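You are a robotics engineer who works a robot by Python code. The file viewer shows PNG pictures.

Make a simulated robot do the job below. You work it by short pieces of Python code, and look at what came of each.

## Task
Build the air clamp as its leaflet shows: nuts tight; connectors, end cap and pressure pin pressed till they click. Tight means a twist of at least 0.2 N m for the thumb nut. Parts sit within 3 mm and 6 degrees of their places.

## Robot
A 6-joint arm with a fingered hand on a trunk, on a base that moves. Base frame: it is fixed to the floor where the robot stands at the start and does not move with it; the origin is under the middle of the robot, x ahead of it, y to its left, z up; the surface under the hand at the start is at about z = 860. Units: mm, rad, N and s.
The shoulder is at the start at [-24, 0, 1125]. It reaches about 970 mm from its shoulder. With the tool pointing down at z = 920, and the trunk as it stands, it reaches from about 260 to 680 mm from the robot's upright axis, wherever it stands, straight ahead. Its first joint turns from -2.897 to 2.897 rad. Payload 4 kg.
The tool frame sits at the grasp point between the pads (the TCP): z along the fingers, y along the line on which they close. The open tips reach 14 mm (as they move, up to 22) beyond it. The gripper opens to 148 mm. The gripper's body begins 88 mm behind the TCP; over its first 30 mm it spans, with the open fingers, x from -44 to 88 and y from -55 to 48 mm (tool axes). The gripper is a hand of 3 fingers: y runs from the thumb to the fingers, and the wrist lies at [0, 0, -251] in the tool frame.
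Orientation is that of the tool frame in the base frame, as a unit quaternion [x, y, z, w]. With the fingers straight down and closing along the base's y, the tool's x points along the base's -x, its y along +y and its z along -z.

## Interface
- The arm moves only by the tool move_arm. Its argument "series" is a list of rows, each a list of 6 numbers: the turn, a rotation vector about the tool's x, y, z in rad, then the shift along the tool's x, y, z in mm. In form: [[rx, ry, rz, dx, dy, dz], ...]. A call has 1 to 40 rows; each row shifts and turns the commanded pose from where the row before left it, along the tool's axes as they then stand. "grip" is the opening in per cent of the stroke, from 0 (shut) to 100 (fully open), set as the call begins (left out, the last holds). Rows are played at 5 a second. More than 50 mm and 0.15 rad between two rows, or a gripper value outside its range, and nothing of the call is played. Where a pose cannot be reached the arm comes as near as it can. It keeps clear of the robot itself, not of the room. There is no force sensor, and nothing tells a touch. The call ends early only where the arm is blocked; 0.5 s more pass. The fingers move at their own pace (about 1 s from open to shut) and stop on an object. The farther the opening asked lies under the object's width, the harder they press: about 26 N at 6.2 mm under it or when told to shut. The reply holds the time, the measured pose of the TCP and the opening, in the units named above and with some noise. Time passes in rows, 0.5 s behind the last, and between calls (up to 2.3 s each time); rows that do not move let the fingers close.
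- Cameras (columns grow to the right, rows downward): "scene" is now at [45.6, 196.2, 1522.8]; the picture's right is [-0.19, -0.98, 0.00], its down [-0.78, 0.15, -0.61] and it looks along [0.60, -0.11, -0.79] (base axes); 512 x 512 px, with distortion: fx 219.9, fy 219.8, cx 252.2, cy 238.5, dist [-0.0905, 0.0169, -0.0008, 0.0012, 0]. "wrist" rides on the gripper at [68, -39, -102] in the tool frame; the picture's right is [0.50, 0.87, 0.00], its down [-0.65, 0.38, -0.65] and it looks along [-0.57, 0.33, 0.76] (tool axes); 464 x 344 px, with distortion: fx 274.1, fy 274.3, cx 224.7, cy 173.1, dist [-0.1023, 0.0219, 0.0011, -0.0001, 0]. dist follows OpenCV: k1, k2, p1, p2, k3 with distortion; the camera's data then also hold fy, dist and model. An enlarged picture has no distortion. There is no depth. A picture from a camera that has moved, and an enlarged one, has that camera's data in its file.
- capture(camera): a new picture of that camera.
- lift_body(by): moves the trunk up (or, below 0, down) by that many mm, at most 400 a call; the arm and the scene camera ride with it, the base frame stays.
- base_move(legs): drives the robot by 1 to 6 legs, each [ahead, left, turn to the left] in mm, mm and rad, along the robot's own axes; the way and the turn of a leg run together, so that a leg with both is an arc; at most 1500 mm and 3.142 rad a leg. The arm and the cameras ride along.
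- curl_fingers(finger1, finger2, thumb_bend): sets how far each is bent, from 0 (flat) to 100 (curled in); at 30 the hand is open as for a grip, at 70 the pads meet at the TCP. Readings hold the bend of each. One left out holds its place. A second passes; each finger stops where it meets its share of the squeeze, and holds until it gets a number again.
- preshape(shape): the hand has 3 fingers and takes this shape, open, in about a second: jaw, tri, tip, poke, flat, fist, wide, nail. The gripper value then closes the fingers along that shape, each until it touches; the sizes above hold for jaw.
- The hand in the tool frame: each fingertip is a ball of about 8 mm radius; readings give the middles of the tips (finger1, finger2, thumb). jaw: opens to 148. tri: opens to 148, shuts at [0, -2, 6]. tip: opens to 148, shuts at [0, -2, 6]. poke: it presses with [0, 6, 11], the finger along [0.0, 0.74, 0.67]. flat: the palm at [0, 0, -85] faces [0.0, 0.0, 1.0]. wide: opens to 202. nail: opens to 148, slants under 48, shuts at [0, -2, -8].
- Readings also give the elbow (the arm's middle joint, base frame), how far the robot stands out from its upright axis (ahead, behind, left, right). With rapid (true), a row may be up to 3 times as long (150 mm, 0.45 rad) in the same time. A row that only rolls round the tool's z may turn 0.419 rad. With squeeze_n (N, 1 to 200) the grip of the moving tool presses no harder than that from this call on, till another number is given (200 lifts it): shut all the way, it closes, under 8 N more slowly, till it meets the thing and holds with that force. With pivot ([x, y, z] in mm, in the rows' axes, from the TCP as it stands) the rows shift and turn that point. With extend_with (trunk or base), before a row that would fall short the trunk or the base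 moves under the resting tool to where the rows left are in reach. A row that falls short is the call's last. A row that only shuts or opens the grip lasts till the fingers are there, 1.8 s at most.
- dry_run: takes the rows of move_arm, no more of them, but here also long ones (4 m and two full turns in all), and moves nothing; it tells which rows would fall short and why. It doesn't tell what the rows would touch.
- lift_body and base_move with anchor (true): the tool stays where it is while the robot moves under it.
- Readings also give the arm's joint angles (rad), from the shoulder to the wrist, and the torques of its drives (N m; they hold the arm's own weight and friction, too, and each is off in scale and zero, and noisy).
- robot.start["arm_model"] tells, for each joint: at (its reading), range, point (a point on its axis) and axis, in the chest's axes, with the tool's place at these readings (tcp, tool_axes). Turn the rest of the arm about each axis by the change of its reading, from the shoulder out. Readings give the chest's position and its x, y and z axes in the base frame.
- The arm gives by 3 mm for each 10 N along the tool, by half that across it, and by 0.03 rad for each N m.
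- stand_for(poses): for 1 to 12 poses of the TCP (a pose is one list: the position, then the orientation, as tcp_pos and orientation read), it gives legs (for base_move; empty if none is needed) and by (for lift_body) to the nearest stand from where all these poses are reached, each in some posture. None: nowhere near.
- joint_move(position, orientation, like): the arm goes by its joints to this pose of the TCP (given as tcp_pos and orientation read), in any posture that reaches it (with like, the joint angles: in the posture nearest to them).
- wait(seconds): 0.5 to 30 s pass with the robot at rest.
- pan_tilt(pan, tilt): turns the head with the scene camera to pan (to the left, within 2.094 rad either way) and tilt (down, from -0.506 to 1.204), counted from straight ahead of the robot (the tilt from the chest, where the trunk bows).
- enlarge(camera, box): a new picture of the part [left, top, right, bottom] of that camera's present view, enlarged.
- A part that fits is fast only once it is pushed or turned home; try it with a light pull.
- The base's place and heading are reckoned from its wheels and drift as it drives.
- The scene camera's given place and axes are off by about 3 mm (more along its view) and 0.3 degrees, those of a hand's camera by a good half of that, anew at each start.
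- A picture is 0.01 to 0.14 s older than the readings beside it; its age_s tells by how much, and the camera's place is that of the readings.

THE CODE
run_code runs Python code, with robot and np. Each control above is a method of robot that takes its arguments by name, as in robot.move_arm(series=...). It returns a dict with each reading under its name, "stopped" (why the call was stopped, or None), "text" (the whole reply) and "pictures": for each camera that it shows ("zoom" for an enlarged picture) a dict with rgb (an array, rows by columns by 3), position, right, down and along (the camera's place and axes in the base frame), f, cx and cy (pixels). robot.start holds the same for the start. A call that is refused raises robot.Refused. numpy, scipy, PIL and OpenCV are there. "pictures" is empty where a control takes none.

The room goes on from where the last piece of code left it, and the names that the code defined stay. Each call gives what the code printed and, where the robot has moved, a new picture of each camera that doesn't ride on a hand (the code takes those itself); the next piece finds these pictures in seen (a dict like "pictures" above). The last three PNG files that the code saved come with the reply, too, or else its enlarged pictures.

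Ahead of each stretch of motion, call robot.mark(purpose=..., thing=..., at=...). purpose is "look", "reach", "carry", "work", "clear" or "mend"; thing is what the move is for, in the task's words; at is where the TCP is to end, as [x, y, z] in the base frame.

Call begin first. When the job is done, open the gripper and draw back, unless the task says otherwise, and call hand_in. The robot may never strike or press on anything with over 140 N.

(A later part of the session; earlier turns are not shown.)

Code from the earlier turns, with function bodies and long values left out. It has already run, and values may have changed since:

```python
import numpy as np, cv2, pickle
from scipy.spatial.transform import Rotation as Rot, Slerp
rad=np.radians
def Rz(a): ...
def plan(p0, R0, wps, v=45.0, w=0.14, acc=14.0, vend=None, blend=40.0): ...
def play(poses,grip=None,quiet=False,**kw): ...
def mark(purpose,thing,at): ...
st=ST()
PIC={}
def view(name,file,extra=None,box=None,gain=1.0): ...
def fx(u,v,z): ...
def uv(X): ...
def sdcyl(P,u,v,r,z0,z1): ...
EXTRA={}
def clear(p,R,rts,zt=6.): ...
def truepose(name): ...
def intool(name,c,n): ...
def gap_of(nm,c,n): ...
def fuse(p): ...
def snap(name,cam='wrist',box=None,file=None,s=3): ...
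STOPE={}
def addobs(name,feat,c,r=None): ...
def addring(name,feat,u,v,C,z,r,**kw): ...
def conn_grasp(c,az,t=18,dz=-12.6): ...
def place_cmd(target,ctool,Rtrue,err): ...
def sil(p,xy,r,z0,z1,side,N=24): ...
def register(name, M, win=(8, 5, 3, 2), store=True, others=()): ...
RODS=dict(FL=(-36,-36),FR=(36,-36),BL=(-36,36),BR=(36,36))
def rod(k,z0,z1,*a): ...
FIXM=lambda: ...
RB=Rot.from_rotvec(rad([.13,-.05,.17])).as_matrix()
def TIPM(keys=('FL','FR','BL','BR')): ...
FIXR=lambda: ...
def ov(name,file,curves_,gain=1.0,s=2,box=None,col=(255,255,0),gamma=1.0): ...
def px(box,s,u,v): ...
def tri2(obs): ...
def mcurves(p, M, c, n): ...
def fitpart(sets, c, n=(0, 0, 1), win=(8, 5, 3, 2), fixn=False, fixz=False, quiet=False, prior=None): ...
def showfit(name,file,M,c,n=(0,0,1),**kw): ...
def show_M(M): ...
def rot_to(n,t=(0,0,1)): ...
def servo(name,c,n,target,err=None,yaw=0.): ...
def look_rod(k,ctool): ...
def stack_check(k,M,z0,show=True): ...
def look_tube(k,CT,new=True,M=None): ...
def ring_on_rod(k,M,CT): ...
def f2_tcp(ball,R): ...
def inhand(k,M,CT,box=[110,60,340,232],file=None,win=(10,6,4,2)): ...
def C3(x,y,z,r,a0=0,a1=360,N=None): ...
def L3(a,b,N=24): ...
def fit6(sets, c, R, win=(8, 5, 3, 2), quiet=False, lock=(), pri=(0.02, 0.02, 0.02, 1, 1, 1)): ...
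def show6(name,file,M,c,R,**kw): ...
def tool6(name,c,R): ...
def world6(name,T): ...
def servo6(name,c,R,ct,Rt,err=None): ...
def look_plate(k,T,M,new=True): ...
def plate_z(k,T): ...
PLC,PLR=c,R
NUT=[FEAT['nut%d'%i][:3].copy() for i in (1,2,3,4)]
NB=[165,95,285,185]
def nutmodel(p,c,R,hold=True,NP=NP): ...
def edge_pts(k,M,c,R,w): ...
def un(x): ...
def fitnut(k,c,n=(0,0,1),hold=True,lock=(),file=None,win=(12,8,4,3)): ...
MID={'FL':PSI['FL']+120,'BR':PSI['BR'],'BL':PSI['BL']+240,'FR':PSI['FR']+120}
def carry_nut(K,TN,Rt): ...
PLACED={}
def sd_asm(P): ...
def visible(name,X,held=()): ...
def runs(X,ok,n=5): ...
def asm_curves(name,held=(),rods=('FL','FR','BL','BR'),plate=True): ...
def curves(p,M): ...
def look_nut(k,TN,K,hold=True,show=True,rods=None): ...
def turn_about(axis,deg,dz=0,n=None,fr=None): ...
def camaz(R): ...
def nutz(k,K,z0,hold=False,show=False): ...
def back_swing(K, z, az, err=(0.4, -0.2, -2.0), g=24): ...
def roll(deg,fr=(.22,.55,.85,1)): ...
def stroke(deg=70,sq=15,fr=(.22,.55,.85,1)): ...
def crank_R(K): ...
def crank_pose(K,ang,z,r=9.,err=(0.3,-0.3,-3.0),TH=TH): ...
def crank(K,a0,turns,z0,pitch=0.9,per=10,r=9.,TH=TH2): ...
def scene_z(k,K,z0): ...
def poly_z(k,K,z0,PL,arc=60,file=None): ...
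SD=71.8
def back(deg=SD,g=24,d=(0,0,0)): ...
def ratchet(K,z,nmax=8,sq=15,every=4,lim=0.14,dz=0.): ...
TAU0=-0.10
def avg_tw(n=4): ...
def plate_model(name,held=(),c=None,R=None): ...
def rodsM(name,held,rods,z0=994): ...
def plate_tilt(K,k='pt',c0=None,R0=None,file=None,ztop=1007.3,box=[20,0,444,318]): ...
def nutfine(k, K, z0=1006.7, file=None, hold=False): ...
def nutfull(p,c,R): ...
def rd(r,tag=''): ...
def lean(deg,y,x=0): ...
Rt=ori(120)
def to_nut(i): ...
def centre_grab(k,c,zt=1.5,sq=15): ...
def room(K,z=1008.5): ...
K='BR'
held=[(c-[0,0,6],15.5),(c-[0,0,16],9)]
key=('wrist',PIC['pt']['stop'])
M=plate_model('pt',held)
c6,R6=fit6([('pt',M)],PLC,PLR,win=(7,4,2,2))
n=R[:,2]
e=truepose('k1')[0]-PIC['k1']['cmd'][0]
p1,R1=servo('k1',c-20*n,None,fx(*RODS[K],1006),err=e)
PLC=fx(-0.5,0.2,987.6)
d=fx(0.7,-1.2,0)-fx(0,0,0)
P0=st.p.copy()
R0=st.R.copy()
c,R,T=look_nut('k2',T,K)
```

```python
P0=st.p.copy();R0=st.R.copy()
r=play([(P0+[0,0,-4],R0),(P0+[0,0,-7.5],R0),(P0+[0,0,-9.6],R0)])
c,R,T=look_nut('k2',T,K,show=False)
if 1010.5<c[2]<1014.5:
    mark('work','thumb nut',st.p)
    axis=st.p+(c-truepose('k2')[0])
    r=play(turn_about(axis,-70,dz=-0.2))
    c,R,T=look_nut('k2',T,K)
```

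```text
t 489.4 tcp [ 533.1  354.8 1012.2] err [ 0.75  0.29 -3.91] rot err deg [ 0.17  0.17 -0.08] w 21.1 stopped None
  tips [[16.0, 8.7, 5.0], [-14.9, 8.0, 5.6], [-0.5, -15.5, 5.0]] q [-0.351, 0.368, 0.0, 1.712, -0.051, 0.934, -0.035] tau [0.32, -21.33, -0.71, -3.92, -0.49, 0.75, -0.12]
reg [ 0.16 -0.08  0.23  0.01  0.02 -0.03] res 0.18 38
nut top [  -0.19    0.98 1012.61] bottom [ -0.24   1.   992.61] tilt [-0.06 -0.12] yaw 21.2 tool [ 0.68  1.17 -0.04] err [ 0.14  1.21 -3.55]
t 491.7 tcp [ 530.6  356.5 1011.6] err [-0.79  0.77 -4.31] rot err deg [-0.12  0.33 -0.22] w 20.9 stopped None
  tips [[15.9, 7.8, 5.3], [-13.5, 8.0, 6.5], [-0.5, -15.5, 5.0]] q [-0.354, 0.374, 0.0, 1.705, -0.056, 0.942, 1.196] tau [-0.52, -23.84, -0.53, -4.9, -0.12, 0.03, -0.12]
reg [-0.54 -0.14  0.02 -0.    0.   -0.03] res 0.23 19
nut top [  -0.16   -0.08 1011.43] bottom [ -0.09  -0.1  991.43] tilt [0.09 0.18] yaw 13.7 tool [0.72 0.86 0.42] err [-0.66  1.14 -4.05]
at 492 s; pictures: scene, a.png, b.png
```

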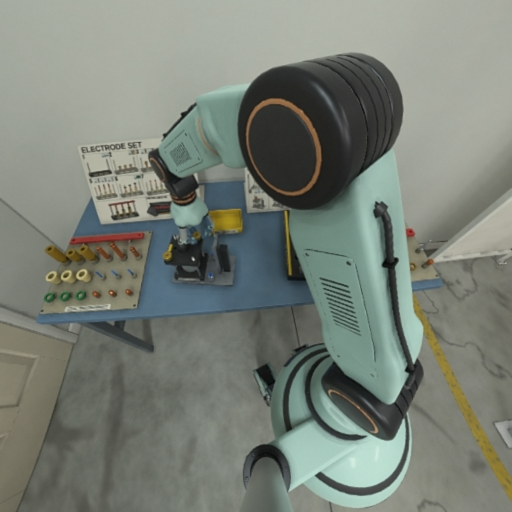

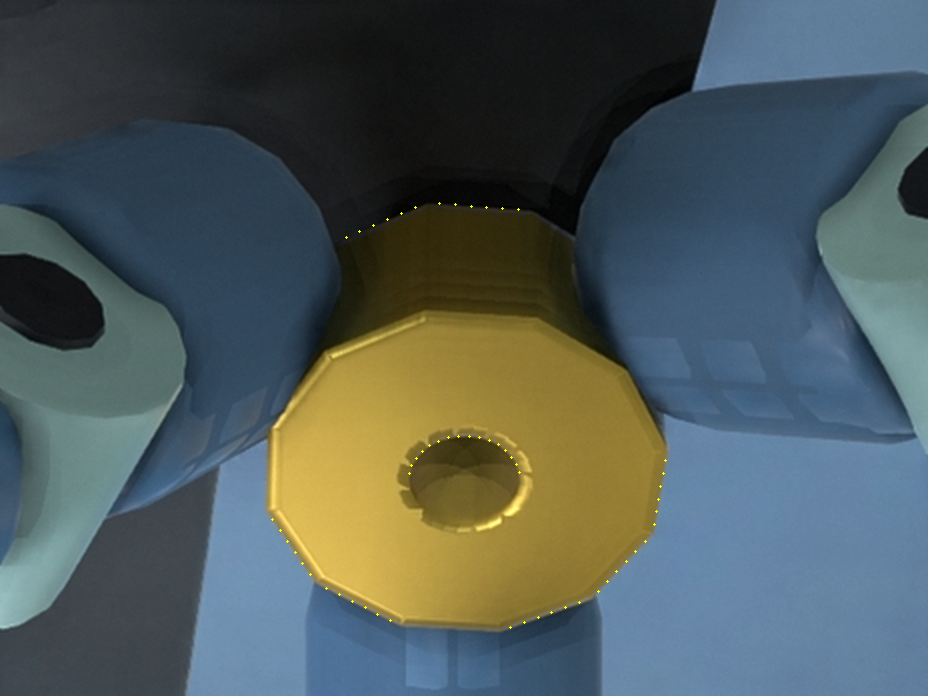

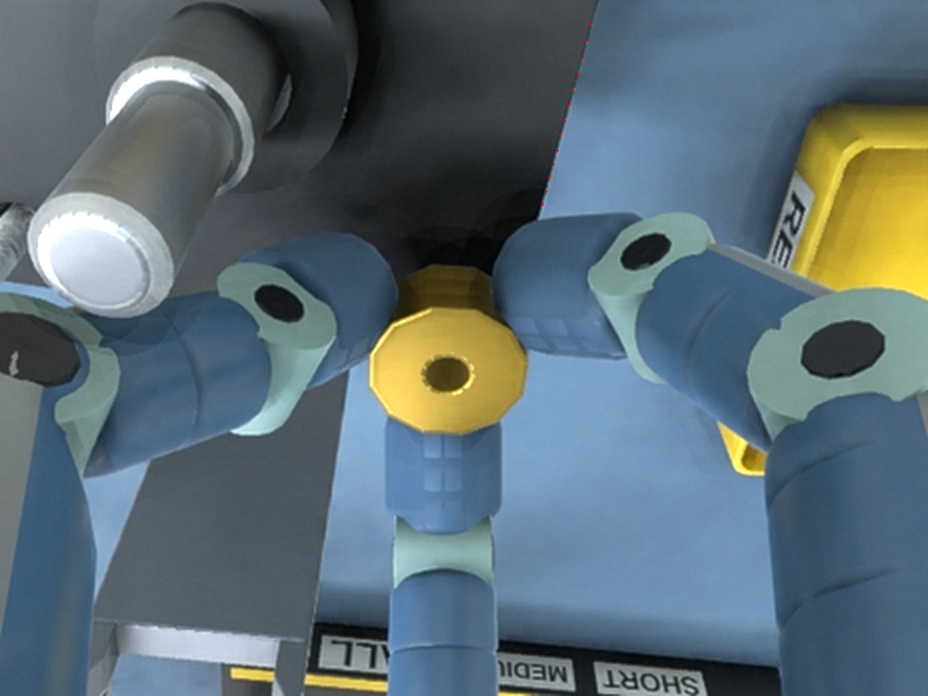

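```python
def lag(r):
    t=np.array(r['fingertips']);a1=np.degrees(np.arctan2(t[0,1],t[0,0]));a2=np.degrees(np.arctan2(t[1,1],t[1,0]))%360
    return 90-(a1+a2)/2
def stroke2(deg=None,sq=15,fr=(.2,.52,.84,1),show=True):
    r=play([(st.p,st.R)]*2+roll(SD if deg is None else deg,fr),grip=0,squeeze_n=sq,quiet=True);t=r['joint torques']
    if show:print('t %.0f twist %.2f lag %.0f w %.1f'%(r['time'],t[6]-TAU0,lag(r),r['width']),t[:2],t[4:6],r['stopped'] or '')
    return t[6]-TAU0,lag(r)
def rundown(K,n,dz=0.1):
    for i in range(n):
        tw,lg=stroke2()
        if lg>11 or tw>0.2 or st.r['stopped']:return True
        back(d=(0,0,-dz))
    return False
back_swing(K,1011.0,MID[K]+35.9,err=(-0.4,0.8,-4.0))
snap('n0',box=NB,s=2);pt,Rr=truepose('n0');c,R=fitnut('n0',fx(*RODS[K],1012),hold=False,lock=(3,4),file='a.png');print(uv(c),tool6('n0',c,R)[0])
done=rundown(K,9)
snap('n0',box=NB,s=2);c,R=fitnut('n0',fx(*RODS[K],1010.5),hold=False,lock=(3,4),file='b.png');print(uv(c),tool6('n0',c,R)[0])
```

```text
t 494.7 tcp [ 532.7  358.  1011.4] err [ 0.42  1.86 -3.6 ] rot err deg [ 0.11  0.32 -0.01] w 36.4 stopped None
  tips [[22.3, 12.9, 5.6], [-21.9, 13.1, 6.1], [0.0, -24.8, 4.9]] q [-0.353, 0.377, 0.0, 1.703, -0.047, 0.937, -0.052] tau [-0.9, -22.7, -0.6, -5.38, -0.15, 0.26, -0.07]
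[  35.15   36.71 1012.47] [-0.46 -0.21 -1.59]
t 497 twist 0.03 lag 3 w 21.5 [-2.06, -25.14] [0.93, 0.23] 
t 501 twist -0.05 lag 2 w 22.1 [-0.83, -23.18] [0.18, 1.01] 
t 505 twist 0.02 lag 1 w 18.5 [0.34, -25.4] [-0.64, 0.46] 
t 509 twist 0.04 lag 2 w 21.9 [-1.66, -25.51] [0.5, 0.45] 
t 514 twist -0.02 lag 1 w 22.2 [-0.69, -25.11] [0.1, 0.87] 
t 519 twist -0.04 lag 1 w 22.2 [-0.46, -27.4] [-0.08, -0.14] 
t 524 twist -0.03 lag 3 w 21.6 [-1.34, -25.61] [0.47, 0.57] 
t 528 twist 0.00 lag 4 w 19.3 [-0.39, -26.22] [-0.37, -0.13] 
t 533 twist -0.06 lag 0 w 21.2 [-0.36, -25.14] [0.06, 0.22] 
[  35.71   36.9  1010.51] [ 0.6   0.45 -0.94]
at 535 s; pictures: scene, a.png, b.png
```

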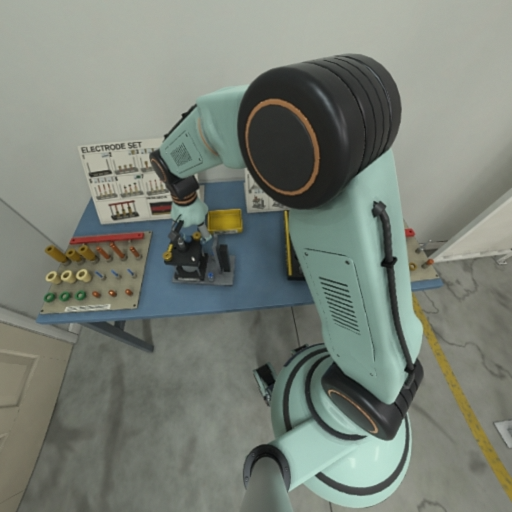

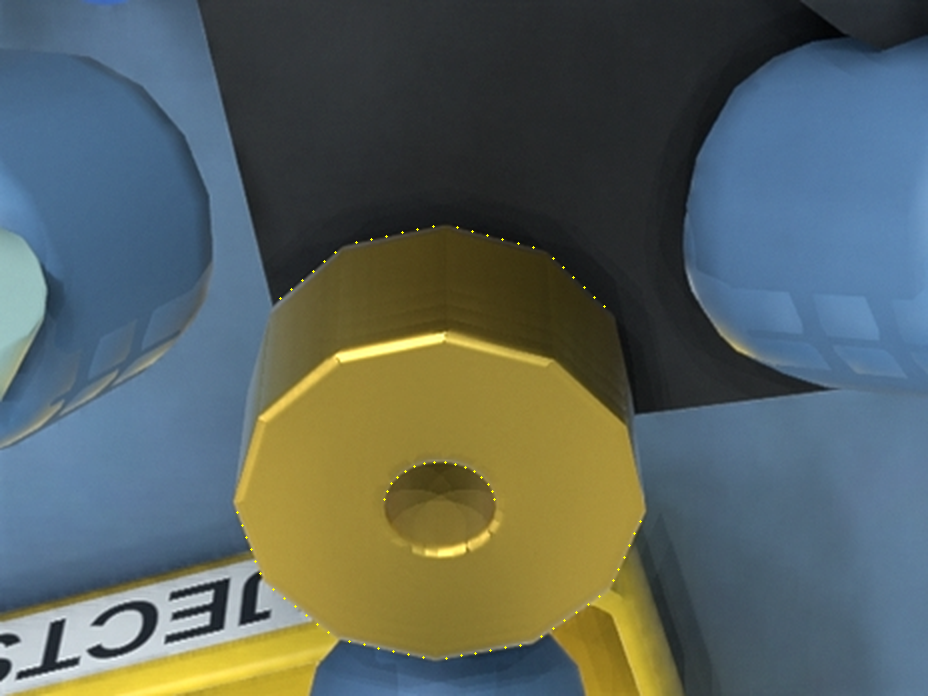

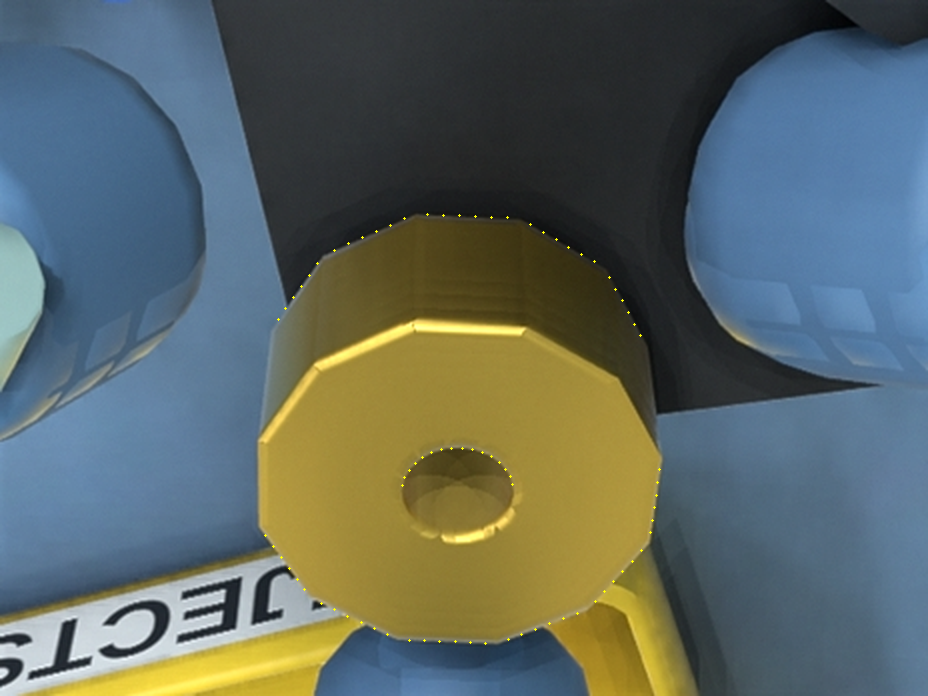

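```python
done=rundown(K,11,dz=0.08);print(done)
snap('n0',box=NB,s=2);c,R=fitnut('n0',fx(*RODS[K],1008.5),hold=done,lock=(3,4),file='b.png');print(uv(c),tool6('n0',c,R)[0])
snap('pts',cam='scene',box=[155,220,220,285],s=2);view('pts','c.png',gain=1.8)
```

```text
t 537 twist -0.05 lag 3 w 18.1 [-0.56, -25.26] [-0.06, 0.13] 
t 541 twist 0.01 lag 1 w 19.8 [0.05, -25.33] [-0.13, 0.55] 
t 546 twist -0.06 lag 1 w 20.9 [-0.99, -25.73] [0.05, 0.11] 
t 551 twist -0.03 lag 2 w 21.3 [-0.52, -25.16] [-0.09, 0.2] 
t 556 twist 0.03 lag 4 w 19.8 [-0.7, -24.5] [-0.19, -0.06] 
t 560 twist 0.02 lag 1 w 20.8 [-1.65, -22.98] [0.75, 0.33] 
t 564 twist 0.00 lag -1 w 20.6 [-0.57, -22.93] [-0.07, 0.26] 
t 568 twist -0.07 lag 1 w 18.7 [-0.88, -25.13] [0.02, 0.22] 
t 572 twist 0.05 lag 0 w 20.4 [-0.75, -24.52] [-0.05, 0.19] 
t 577 twist 0.04 lag -0 w 20.3 [0.23, -22.87] [-0.45, -0.22] 
t 581 twist -0.04 lag -1 w 19.7 [-0.65, -26.0] [-0.09, 0.0] 
False
[  35.68   36.98 1007.95] [-0.96 -0.65  0.21]
at 584 s; pictures: scene, b.png, c.png
```

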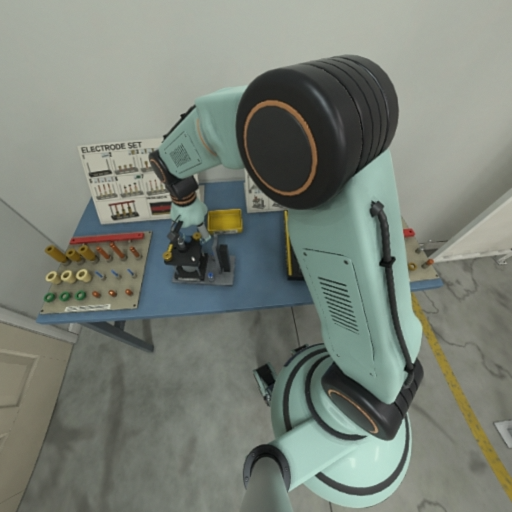

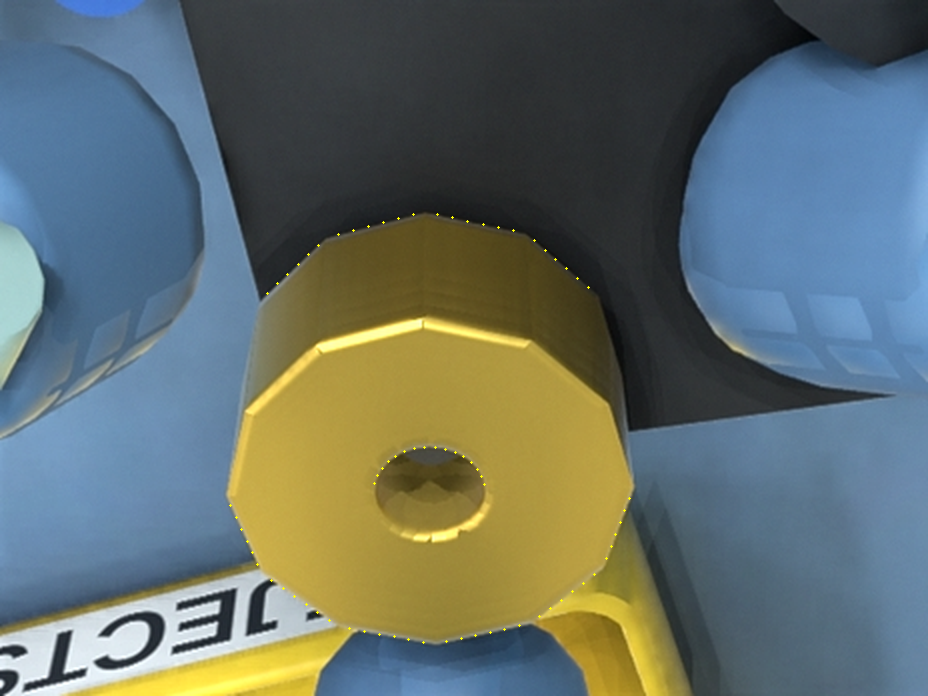

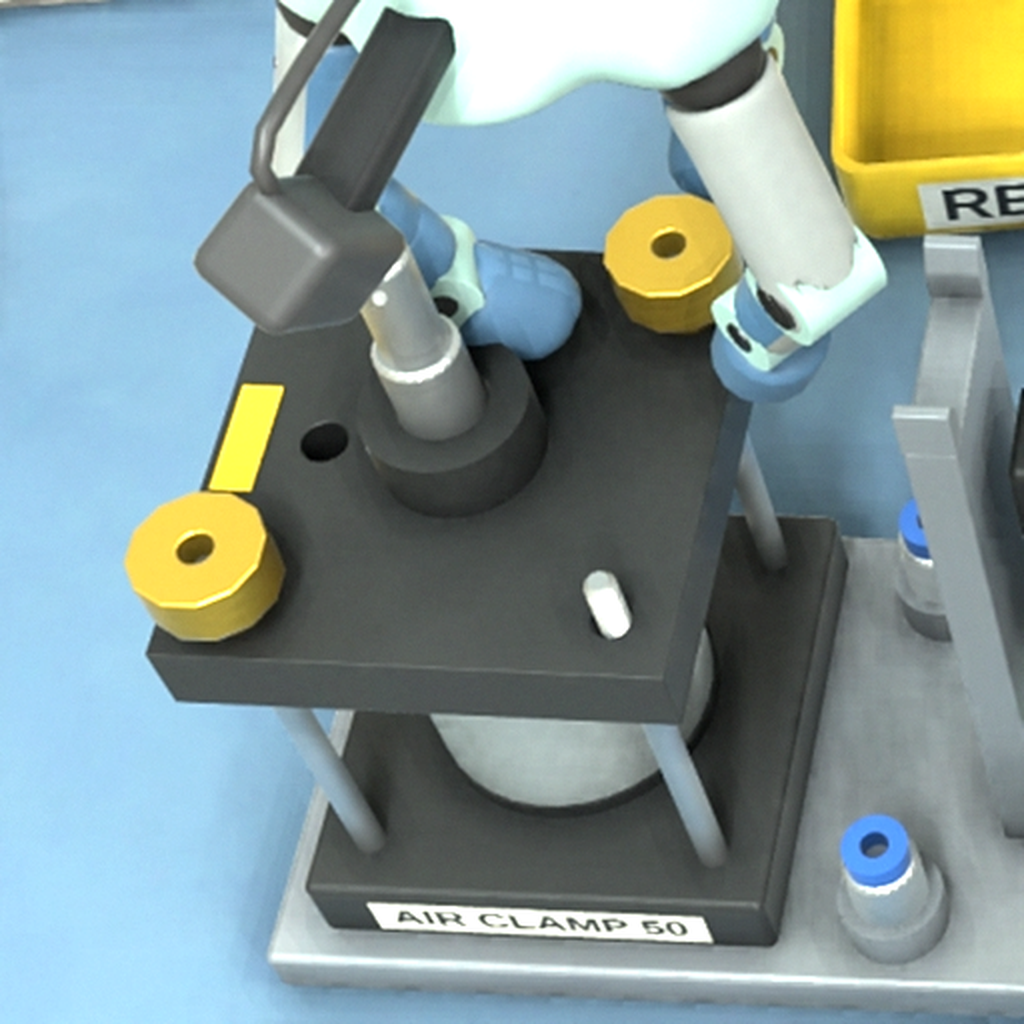

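```python
done=rundown(K,4,dz=0.05);print(done)
snap('n0',box=NB,s=2);nutfine('n0',K,1007.5,hold=done,file='b.png')
snap('pts',cam='scene',box=[155,220,220,285],s=2);view('pts','c.png',gain=1.8)
```

```text
t 587 twist 0.03 lag 2 w 20.2 [-1.31, -25.81] [0.23, 0.37] 
t 592 twist 0.15 lag 4 w 19.6 [-1.62, -25.8] [0.47, 0.44] 
t 597 twist 0.18 lag 17 w 20.1 [-0.87, -25.1] [0.35, 0.94] 
True
n0 yaw 7.6 tip depth 6.98 -> top 1009.98 hole-centre [-0.03  0.01]
at 597 s; pictures: scene, b.png, c.png
```

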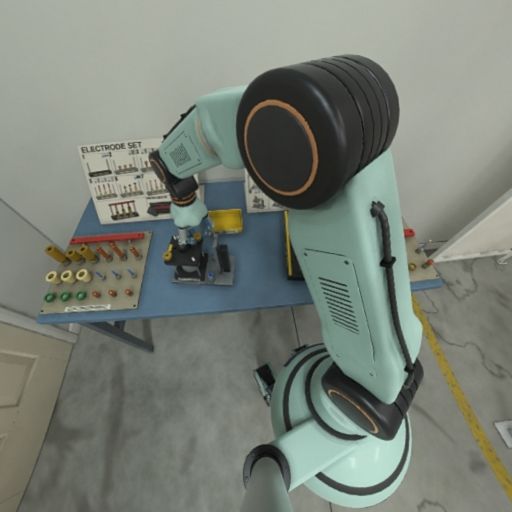

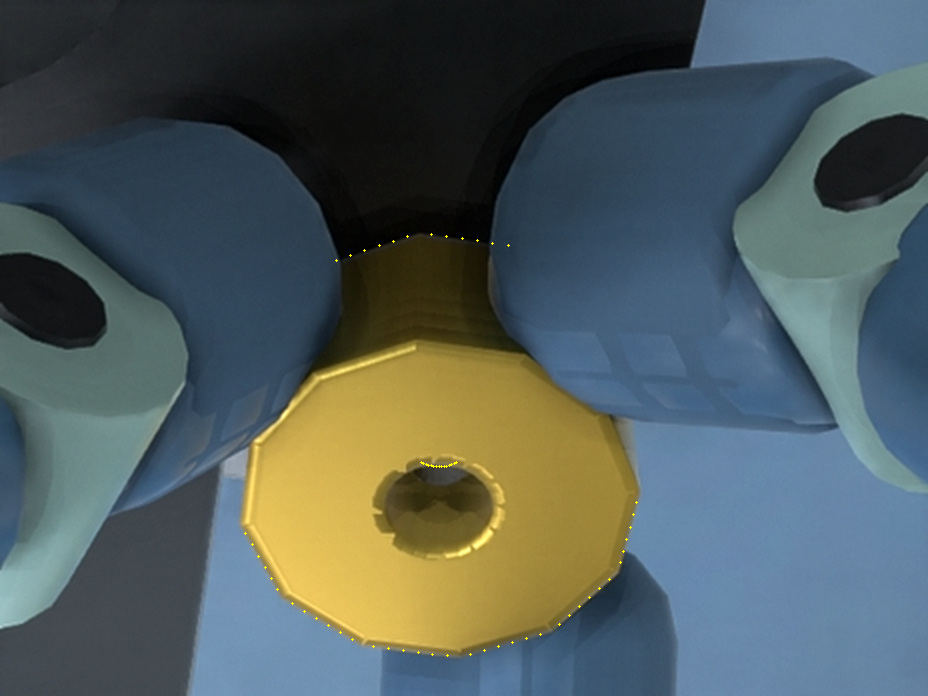

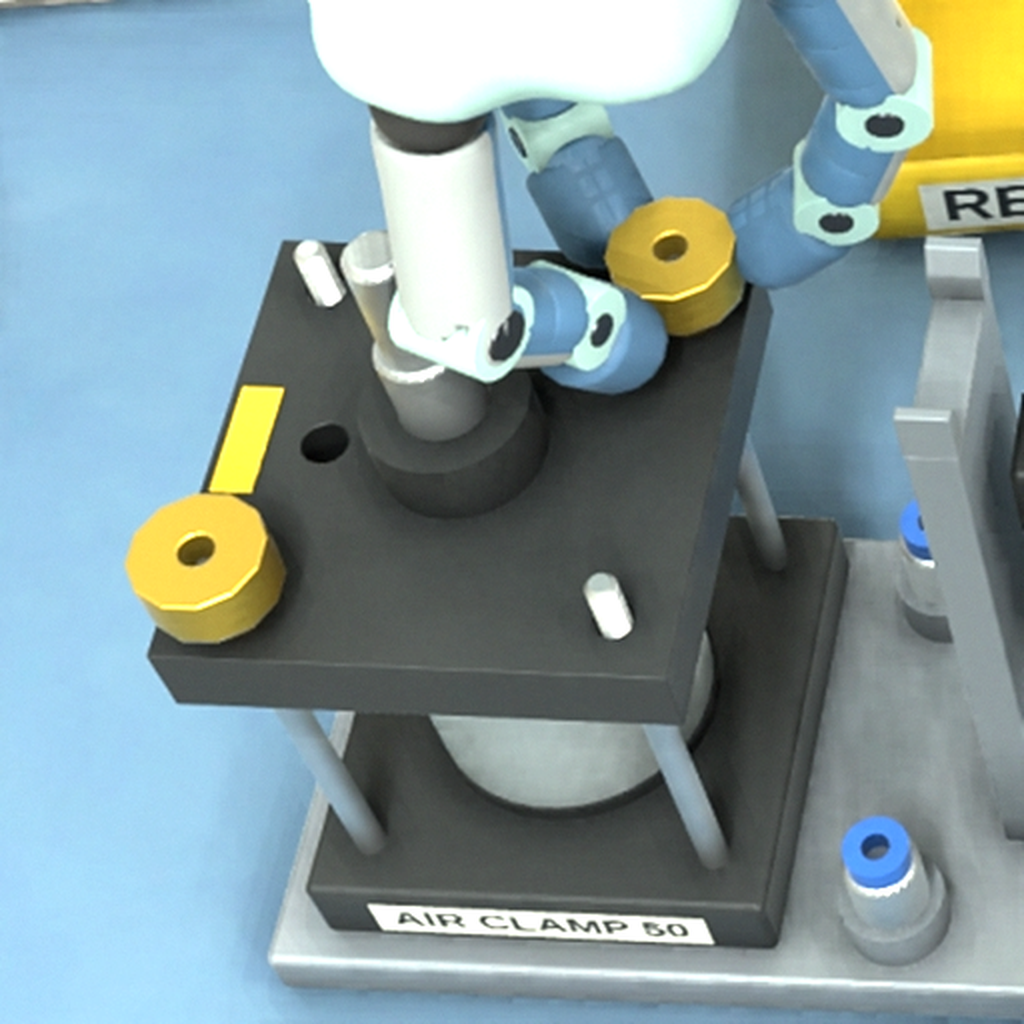

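```python
def nyaw(K,k='ny',file=None):
    snap(k,box=NB,s=2);c,R=fitnut(k,fx(*RODS[K],1007.8),hold=False,lock=(3,4),file=file,win=(16,12,8,4,3));y=np.degrees(np.arctan2(R[1,0],R[0,0]))%30
    print('  nut',uv(c)-np.r_[RODS[K],0],'yaw %.1f'%y,'tool',tool6(k,c,R)[0]);return y,tool6(k,c,R)[0]
def firm(steps=((8,22),(34,46),(58,70)),ly=3.0):
    P0=st.p.copy();R0=st.R.copy();out=[]
    def L(deg,y):
        R=R0@Rz(rad(deg));return (P0+R@np.array([0,y,0]),R)
    for i,s in enumerate(steps):
        ps=[L(d,ly*min(1,d/15)) for d in s]
        r=play(([(P0,R0)]*2 if i==0 else [])+ps,quiet=True,**(dict(grip=0,squeeze_n=200) if i==0 else {}));t=r['joint torques']
        print('t %.0f at %d twist %.2f lag %.0f w %.1f'%(r['time'],s[-1],t[6]-TAU0,lag(r),r['width']),t[:2],t[4:6],r['fingertips'],r['stopped'] or '');out.append(t[6]-TAU0)
    return P0,out
back();y0,T0=nyaw(K,file='a.png')
P0,out=firm()
snap('n1',box=NB,s=2);view('n1','b.png')
back(70,d=P0-st.p);y1,T1=nyaw(K,file='c.png')
```

```text
nut [  -0.28    0.77 1008.99] yaw 8.2 tool [-0.29  0.    0.55]
t 601 at 22 twist 0.17 lag 19 w 21.8 [-0.82, -26.47] [0.13, -1.57] [[15.9, 2.5, 4.1], [-12.0, 12.4, 3.6], [-0.2, -16.7, 4.5]] 
t 602 at 46 twist 0.31 lag 0 w 21.3 [0.41, -25.69] [-0.19, -1.03] [[12.9, 8.3, 3.6], [-14.0, 9.3, 4.9], [-0.2, -16.7, 4.5]] 
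t 603 at 70 twist 0.24 lag -6 w 21.3 [1.25, -26.49] [-0.77, -0.86] [[12.6, 8.9, 5.1], [-15.5, 6.5, 5.8], [-0.2, -16.7, 4.5]] 
  nut [  -0.73    0.35 1008.09] yaw 24.1 tool [-1.09  0.03  0.87]
at 605 s; pictures: scene, a.png, b.png, c.png
```

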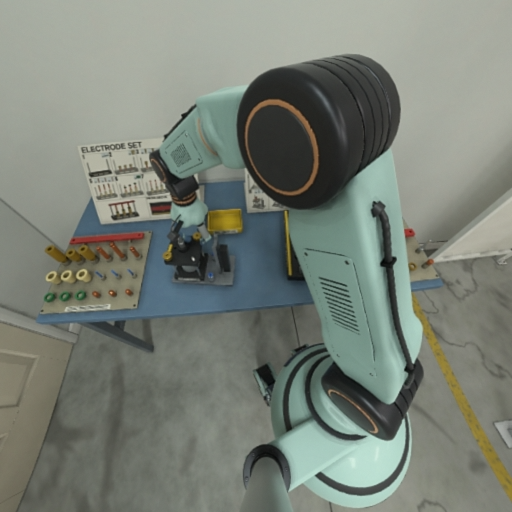

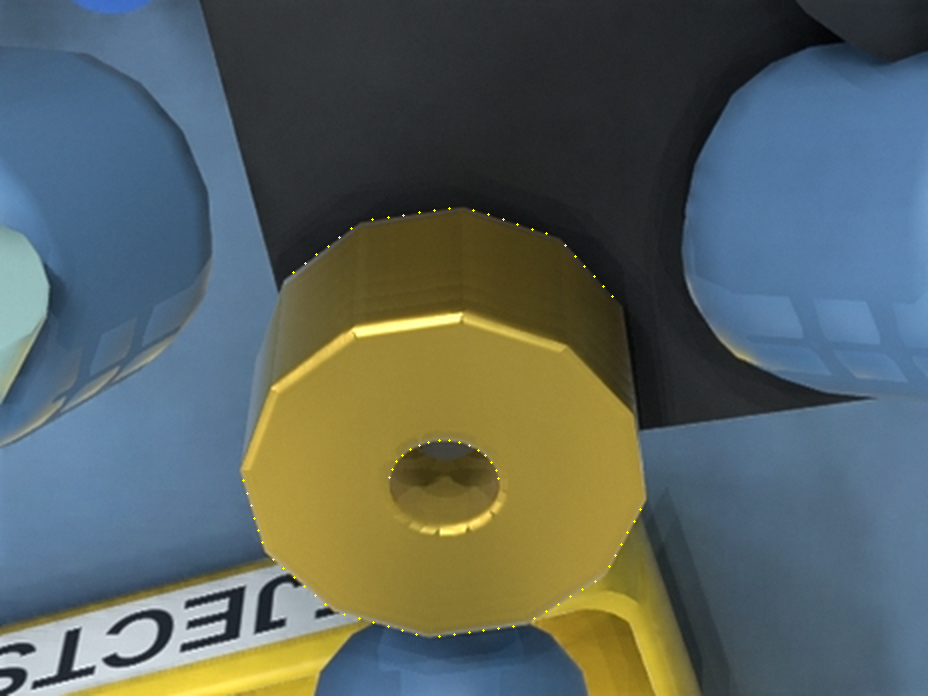

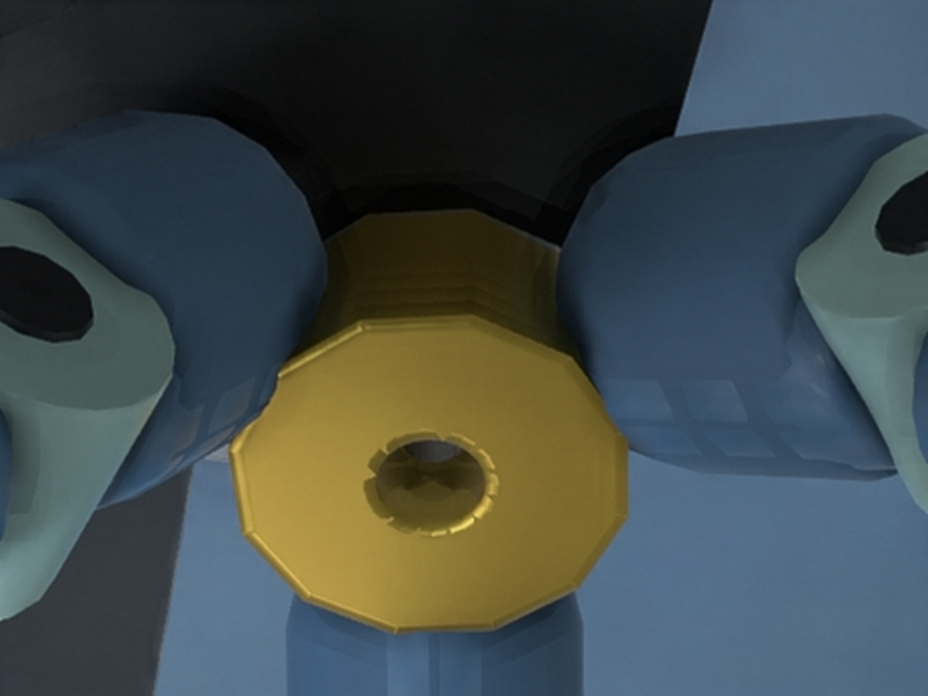

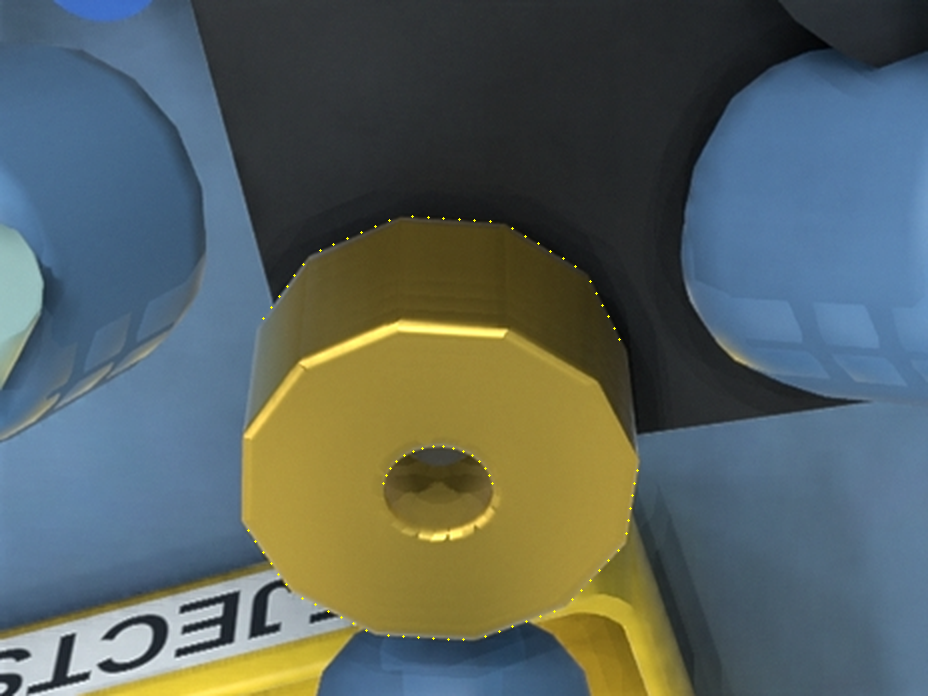

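```python
P0,out=firm()
snap('n1',box=NB,s=2);view('n1','b.png')
snap('pts',cam='scene',box=[155,220,220,285],s=2);view('pts','c.png',gain=1.8)
c,R=fitnut('n1',fx(*RODS[K],1007.8),hold=True,lock=(3,4),file='b.png',win=(16,12,8,4,3));print(np.degrees(np.arctan2(R[1,0],R[0,0]))%30,tool6('n1',c,R)[0])
```

```text
t 607 at 22 twist 0.44 lag 17 w 19.6 [-1.5, -26.62] [0.4, -2.12] [[16.9, 4.0, 3.5], [-11.1, 12.4, 4.0], [0.7, -16.9, 5.7]] 
t 608 at 46 twist 0.37 lag 27 w 19.3 [1.48, -27.2] [-1.17, -1.25] [[15.3, 0.3, 3.7], [-10.6, 15.4, 5.0], [0.7, -16.9, 5.7]] 
t 609 at 70 twist 0.54 lag 23 w 19.3 [2.82, -25.54] [-1.61, 0.57] [[14.4, 1.4, 2.6], [-11.4, 14.0, 4.8], [0.7, -16.9, 5.7]] 
25.795096098822118 [-2.66  0.29  0.64]
at 609 s; pictures: scene, c.png, b.png
```

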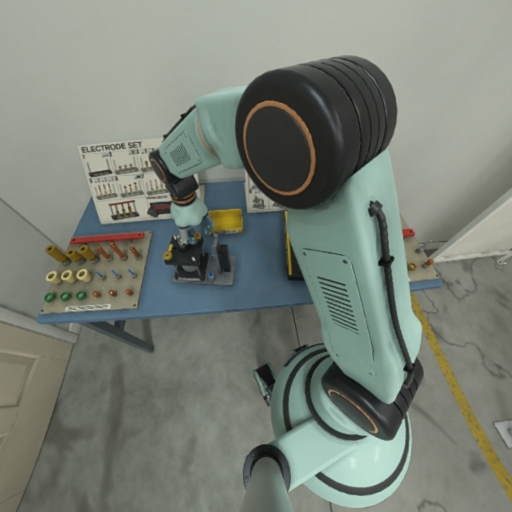

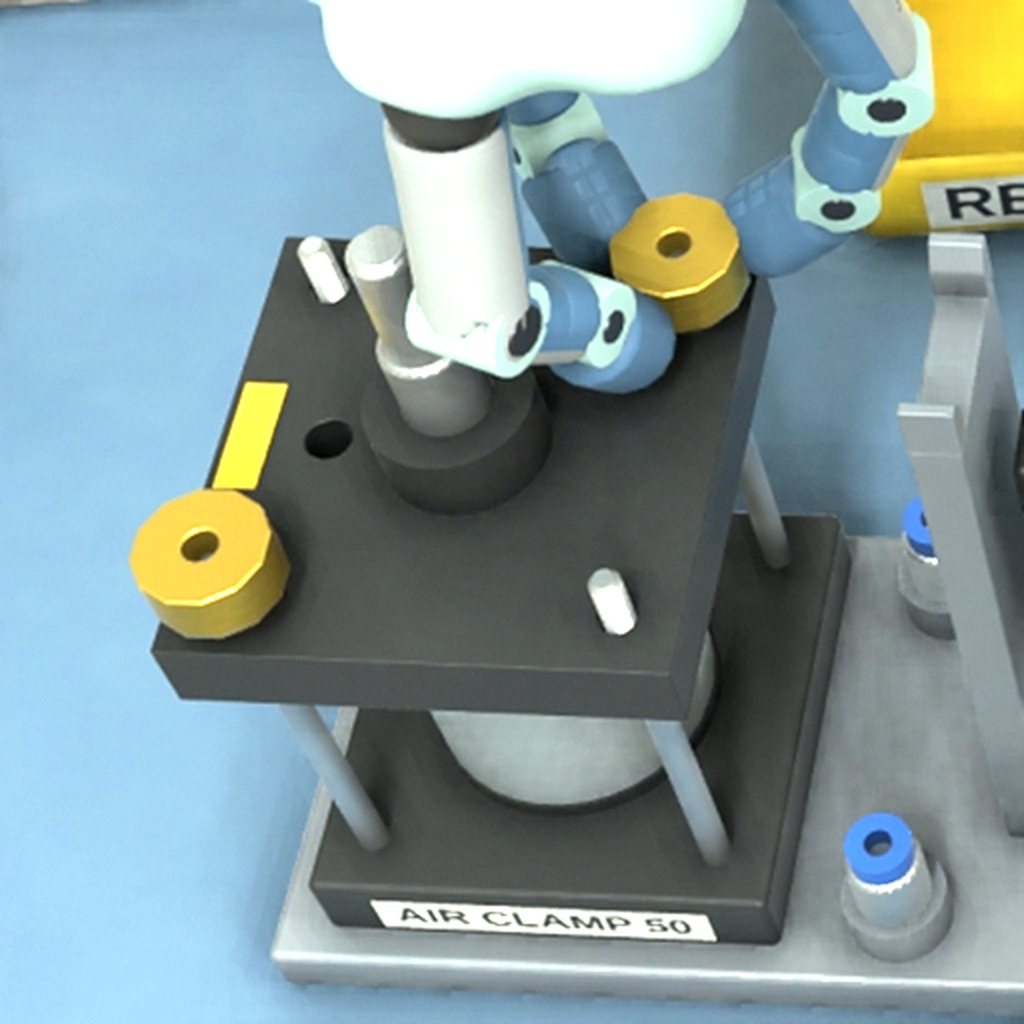

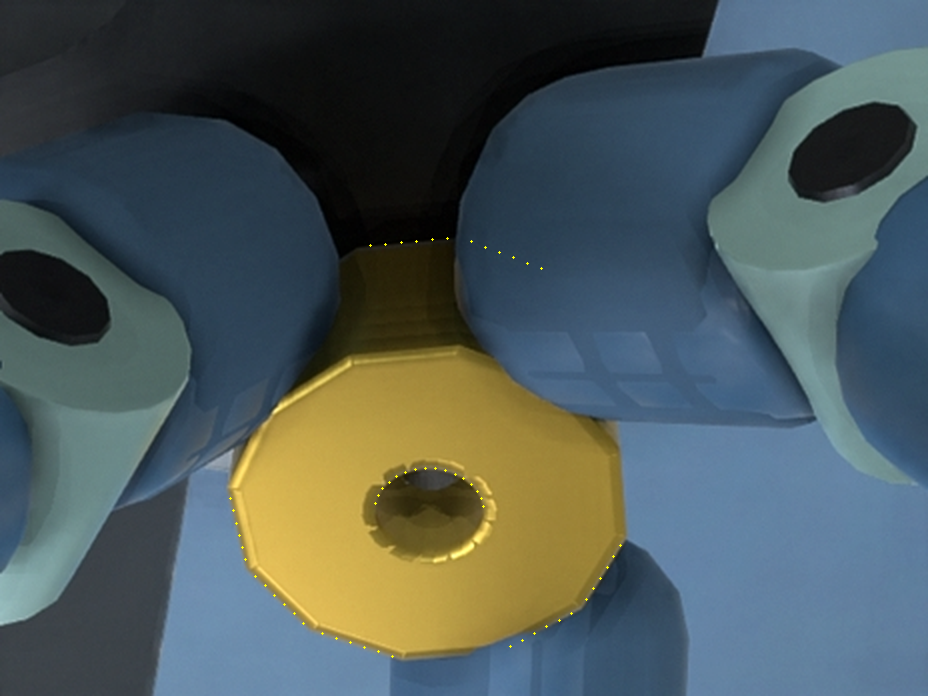

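```python
PLACED['BR']=lambda P: sdcyl(P,36,36,12.5,987,1008.5);EXTRA['nutBR']=PLACED['BR']
def leave_to_nut(i,P0,K):
    R0=st.R.copy();n=np.array(NUT[i][:2],float)+[2.8,-1.0]
    Rm=Rz(rad(10))@R0
    sl=Slerp([0,1],Rot.from_matrix([Rm,Rt]))
    wps=[(np.r_[P0[:2],1096],Rm),(np.r_[565,100,1092],sl(.55).as_matrix()),(np.r_[530,-75,1030],Rt),(np.r_[n,968],Rt),(np.r_[n,911],Rt)]
    poses=[(P0,R0),(P0,R0)]+plan(P0,R0,wps,v=46,acc=14,vend=9,blend=24)
    cl=[[c for c in clear(p_-[0,0,4],R_,27.5) if c[0] not in (K,'nut'+K)][0] for p_,R_ in poses];print(len(poses),cl[1:7],min(cl[7:],key=lambda x:x[1][0]))
    return poses
poses=leave_to_nut(2,P0,K)
mark('reach','thumb nut',np.r_[NUT[2][:2],899])
play(poses,grip=27,squeeze_n=15)
snap('n1',box=[150,70,310,190],s=2)
c,R=fitnut('n1',NUT[2],hold=False,lock=(3,4),file='a.png',win=(16,12,8,4,3));print(c,tool6('n1',c,R)[0],truepose('n1')[0]-st.p)
```

```text
22 [('boss', (3.6, 'f')), ('prod', (7.8, 'f')), ('prod', (11.9, 'f')), ('prod', (34.7, 'f')), ('post', (44.6, 'f')), ('post', (44.9, 'f'))] ('postA', (54.2, 'f'))
t 613.6 tcp [ 430.6 -195.   904.4] err [-8.27  4.2  -6.6 ] rot err deg [ 0.32  0.32 -0.81] w 40.3 stopped None
  tips [[24.2, 14.6, 6.0], [-23.8, 14.1, 6.7], [0.0, -27.6, 5.9]] q [1.007, 0.36, 0.0, 2.257, 0.25, 0.475, -0.871] tau [0.74, -18.25, -0.79, -3.74, 0.0, 0.11, -0.19]
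[ 435.7  -198.86  895.93] [-4.76  5.79  9.04] [-8.84  5.14 -5.98]
at 614 s; pictures: scene, a.png
```

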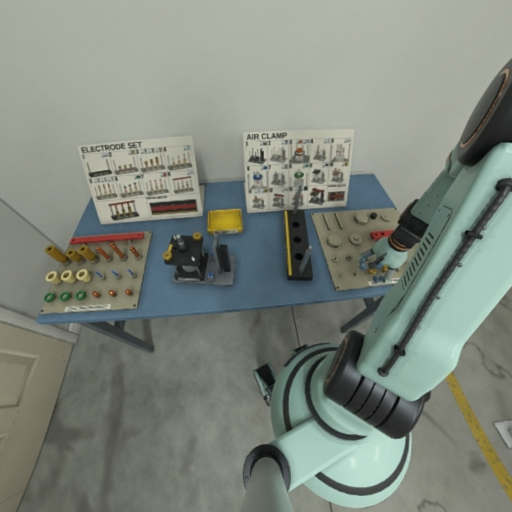

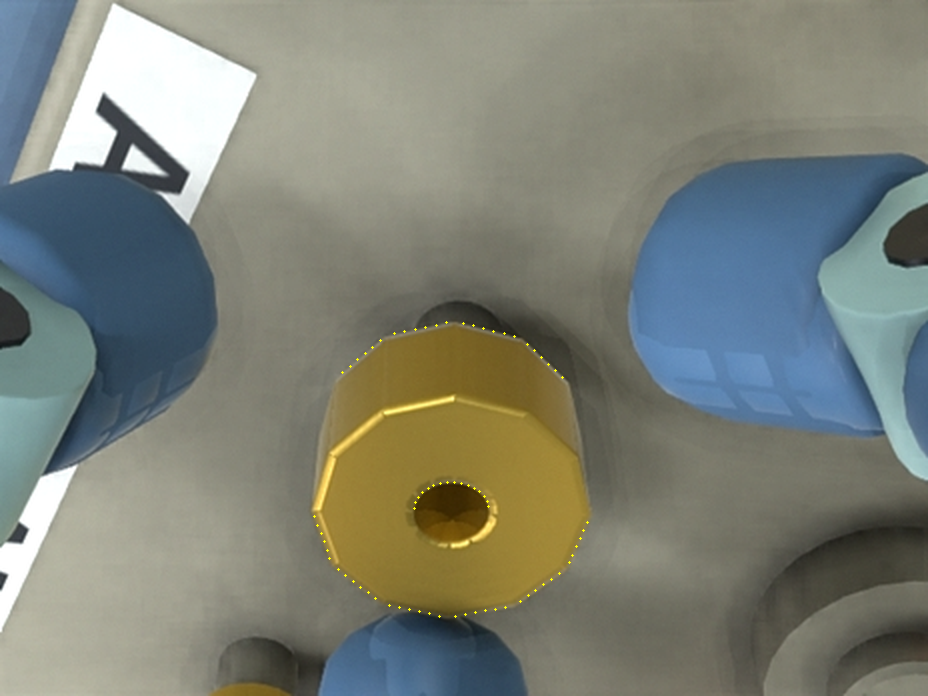

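```python
def resync():
    r=st.r;Rm=Rot.from_quat(r['orientation']).as_matrix();print('resync',np.array(r['tcp_pos'])-st.p,np.degrees(Rot.from_matrix(Rm@st.R.T).as_rotvec()))
    st.p=np.array(r['tcp_pos'],float);st.R=Rm
print([k for k in st.r.keys()])
resync()
def centre_grab(k,c,zt=1.2,sq=15):
    c2,R2=fitnut(k,np.r_[c[:2],896.9],hold=False,lock=(2,3,4),win=(16,12,8,4,3))
    cm=0.4*c+0.6*c2;pt,Rr=truepose(k);T=Rr.T@(cm-pt);print('nut in tool',T)
    d=Rr@(T-[0,0.8,zt]);P0=st.p.copy();R0=Rt
    play([(P0+d*[.7,.7,.2],R0),(P0+d*[1,1,.6],R0),(P0+d,R0)],quiet=True)
    snap(k,box=NB,s=2);c,R=fitnut(k,cm,hold=False,lock=(3,4),win=(16,12,8,4,3));T=tool6(k,c,R)[0];print('before closing',T)
    d=Rr@np.clip((T-[0,0.8,zt])*[.8,.8,.6],-3,3) if np.abs(T-[0,0.8,zt]).max()>1.6 else np.zeros(3)
    r=play([(st.p+d,R0)]*4,grip=0,squeeze_n=sq,quiet=True);print(r['width'],r['fingertips'],r['joint torques'])
    snap(k,box=NB,s=2);pt,Rr=truepose(k);c,R=fitnut(k,pt+Rr@np.array([0,1.2,zt]),hold=True,file='a.png');T=tool6(k,c,R)
    print('held',T[0],'tilt',np.degrees(R[:2,2]),c);return T
TN=centre_grab('n1',c)
K='BL';room(K)
```

```text
['stopped', 'text', 'time', 'tcp_pos', 'orientation', 'width', 'shape', 'bend', 'fingertips', 'joint angles', 'joint torques', 'elbow', "joints allow a turn about the tool's z of", 'trunk travel left (down, up)', 'robot x, y, heading', 'stands out', 'chest position', 'chest axes', 'head pan, tilt', 'pictures']
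resync [-8.27  4.2  -6.6 ] [ 0.32  0.32 -0.81]
nut in tool [-4.78  5.81  9.07]
before closing [1.21 0.75 1.81]
20.5 [[15.7, 8.8, 6.1], [-14.9, 8.3, 4.8], [0.1, -17.0, 6.0]] [1.07, -18.99, -0.4, -3.54, -0.22, 0.05, -0.16]
held [0.6  0.39 1.26] tilt [-1.78 -0.25] [ 435.53 -199.99  896.62]
-45 [('prod', (-3.2, 'f')), ('boss', (-0.8, 'f'))] [('prod', (-2.9, 'f')), ('boss', (3.0, 'f'))]
-30 [('boss', (5.1, 'f')), ('prod', (8.3, 'f'))] [('boss', (7.5, 'f')), ('prod', (8.8, 'f'))]
-15 [('nutBR', (10.8, 'f')), ('boss', (12.9, 'f'))] [('boss', (14.0, 'f')), ('nutBR', (16.6, 'f'))]
0 [('nutFL', (13.6, 'f')), ('nutBR', (13.6, 'f'))] [('nutFL', (18.8, 'f')), ('nutBR', (18.8, 'f'))]
15 [('nutFL', (10.8, 'f')), ('boss', (12.0, 'f'))] [('boss', (13.2, 'f')), ('nutFL', (16.6, 'f'))]
30 [('boss', (4.2, 'f')), ('prod', (7.7, 'f'))] [('boss', (6.9, 'f')), ('prod', (8.3, 'f'))]
45 [('prod', (-3.7, 'f')), ('boss', (-1.3, 'f'))] [('prod', (-3.5, 'f')), ('boss', (2.6, 'f'))]
at 617 s; pictures: scene, a.png
```

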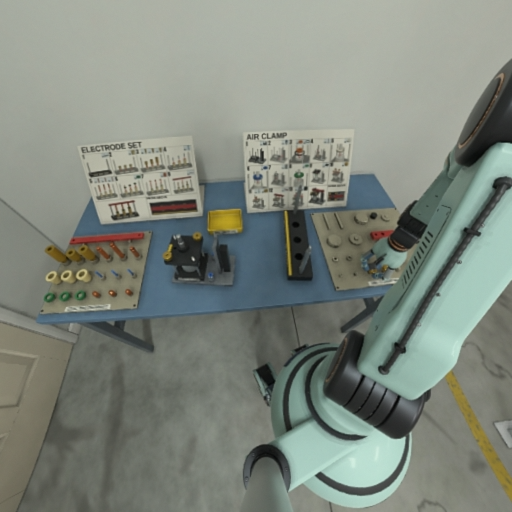

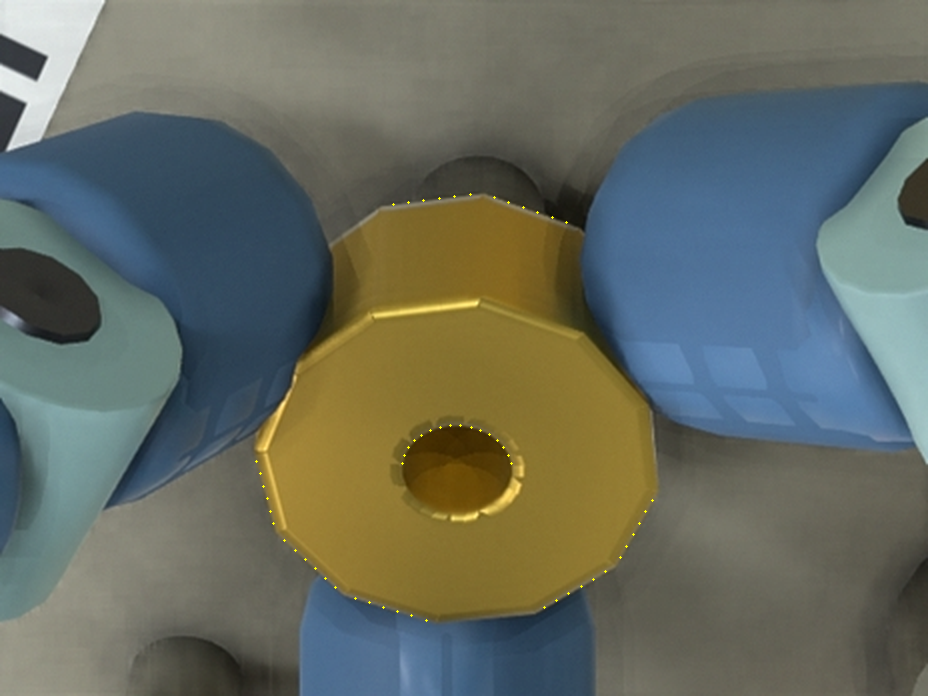

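```python
print(np.degrees(Rot.from_matrix(RB).as_rotvec()));RB=np.eye(3)
carry_nut(K,TN,Rt)
c,R,T=look_nut('k1',TN,K)
```

```text
[ 0.13 -0.05  0.17]
('prod', (6.9, 'f')) 25
t 621.9 tcp [ 539.3  427.9 1042.6] err [-1.06  0.11  1.04] rot err deg [-0.14 -0.18 -0.07] w 20.2 stopped None
  tips [[15.7, 8.8, 6.1], [-15.7, 8.0, 4.8], [0.1, -17.0, 6.0]] q [-0.452, 0.473, 0.0, 1.445, -0.068, 1.103, 0.59] tau [-0.97, -27.39, -0.64, -5.6, -0.03, 0.08, -0.13]
reg [-0.73 -0.48  1.75 -0.06 -0.06 -0.18] res 0.22 108
nut top [   0.51    0.04 1039.32] bottom [   0.65    0.54 1019.33] tilt [-1.39  0.56] yaw 4.2 tool [0.19 0.67 1.37] err [-0.52 -0.21 -0.87]
at 622 s; pictures: scene, a.png, b.png
```

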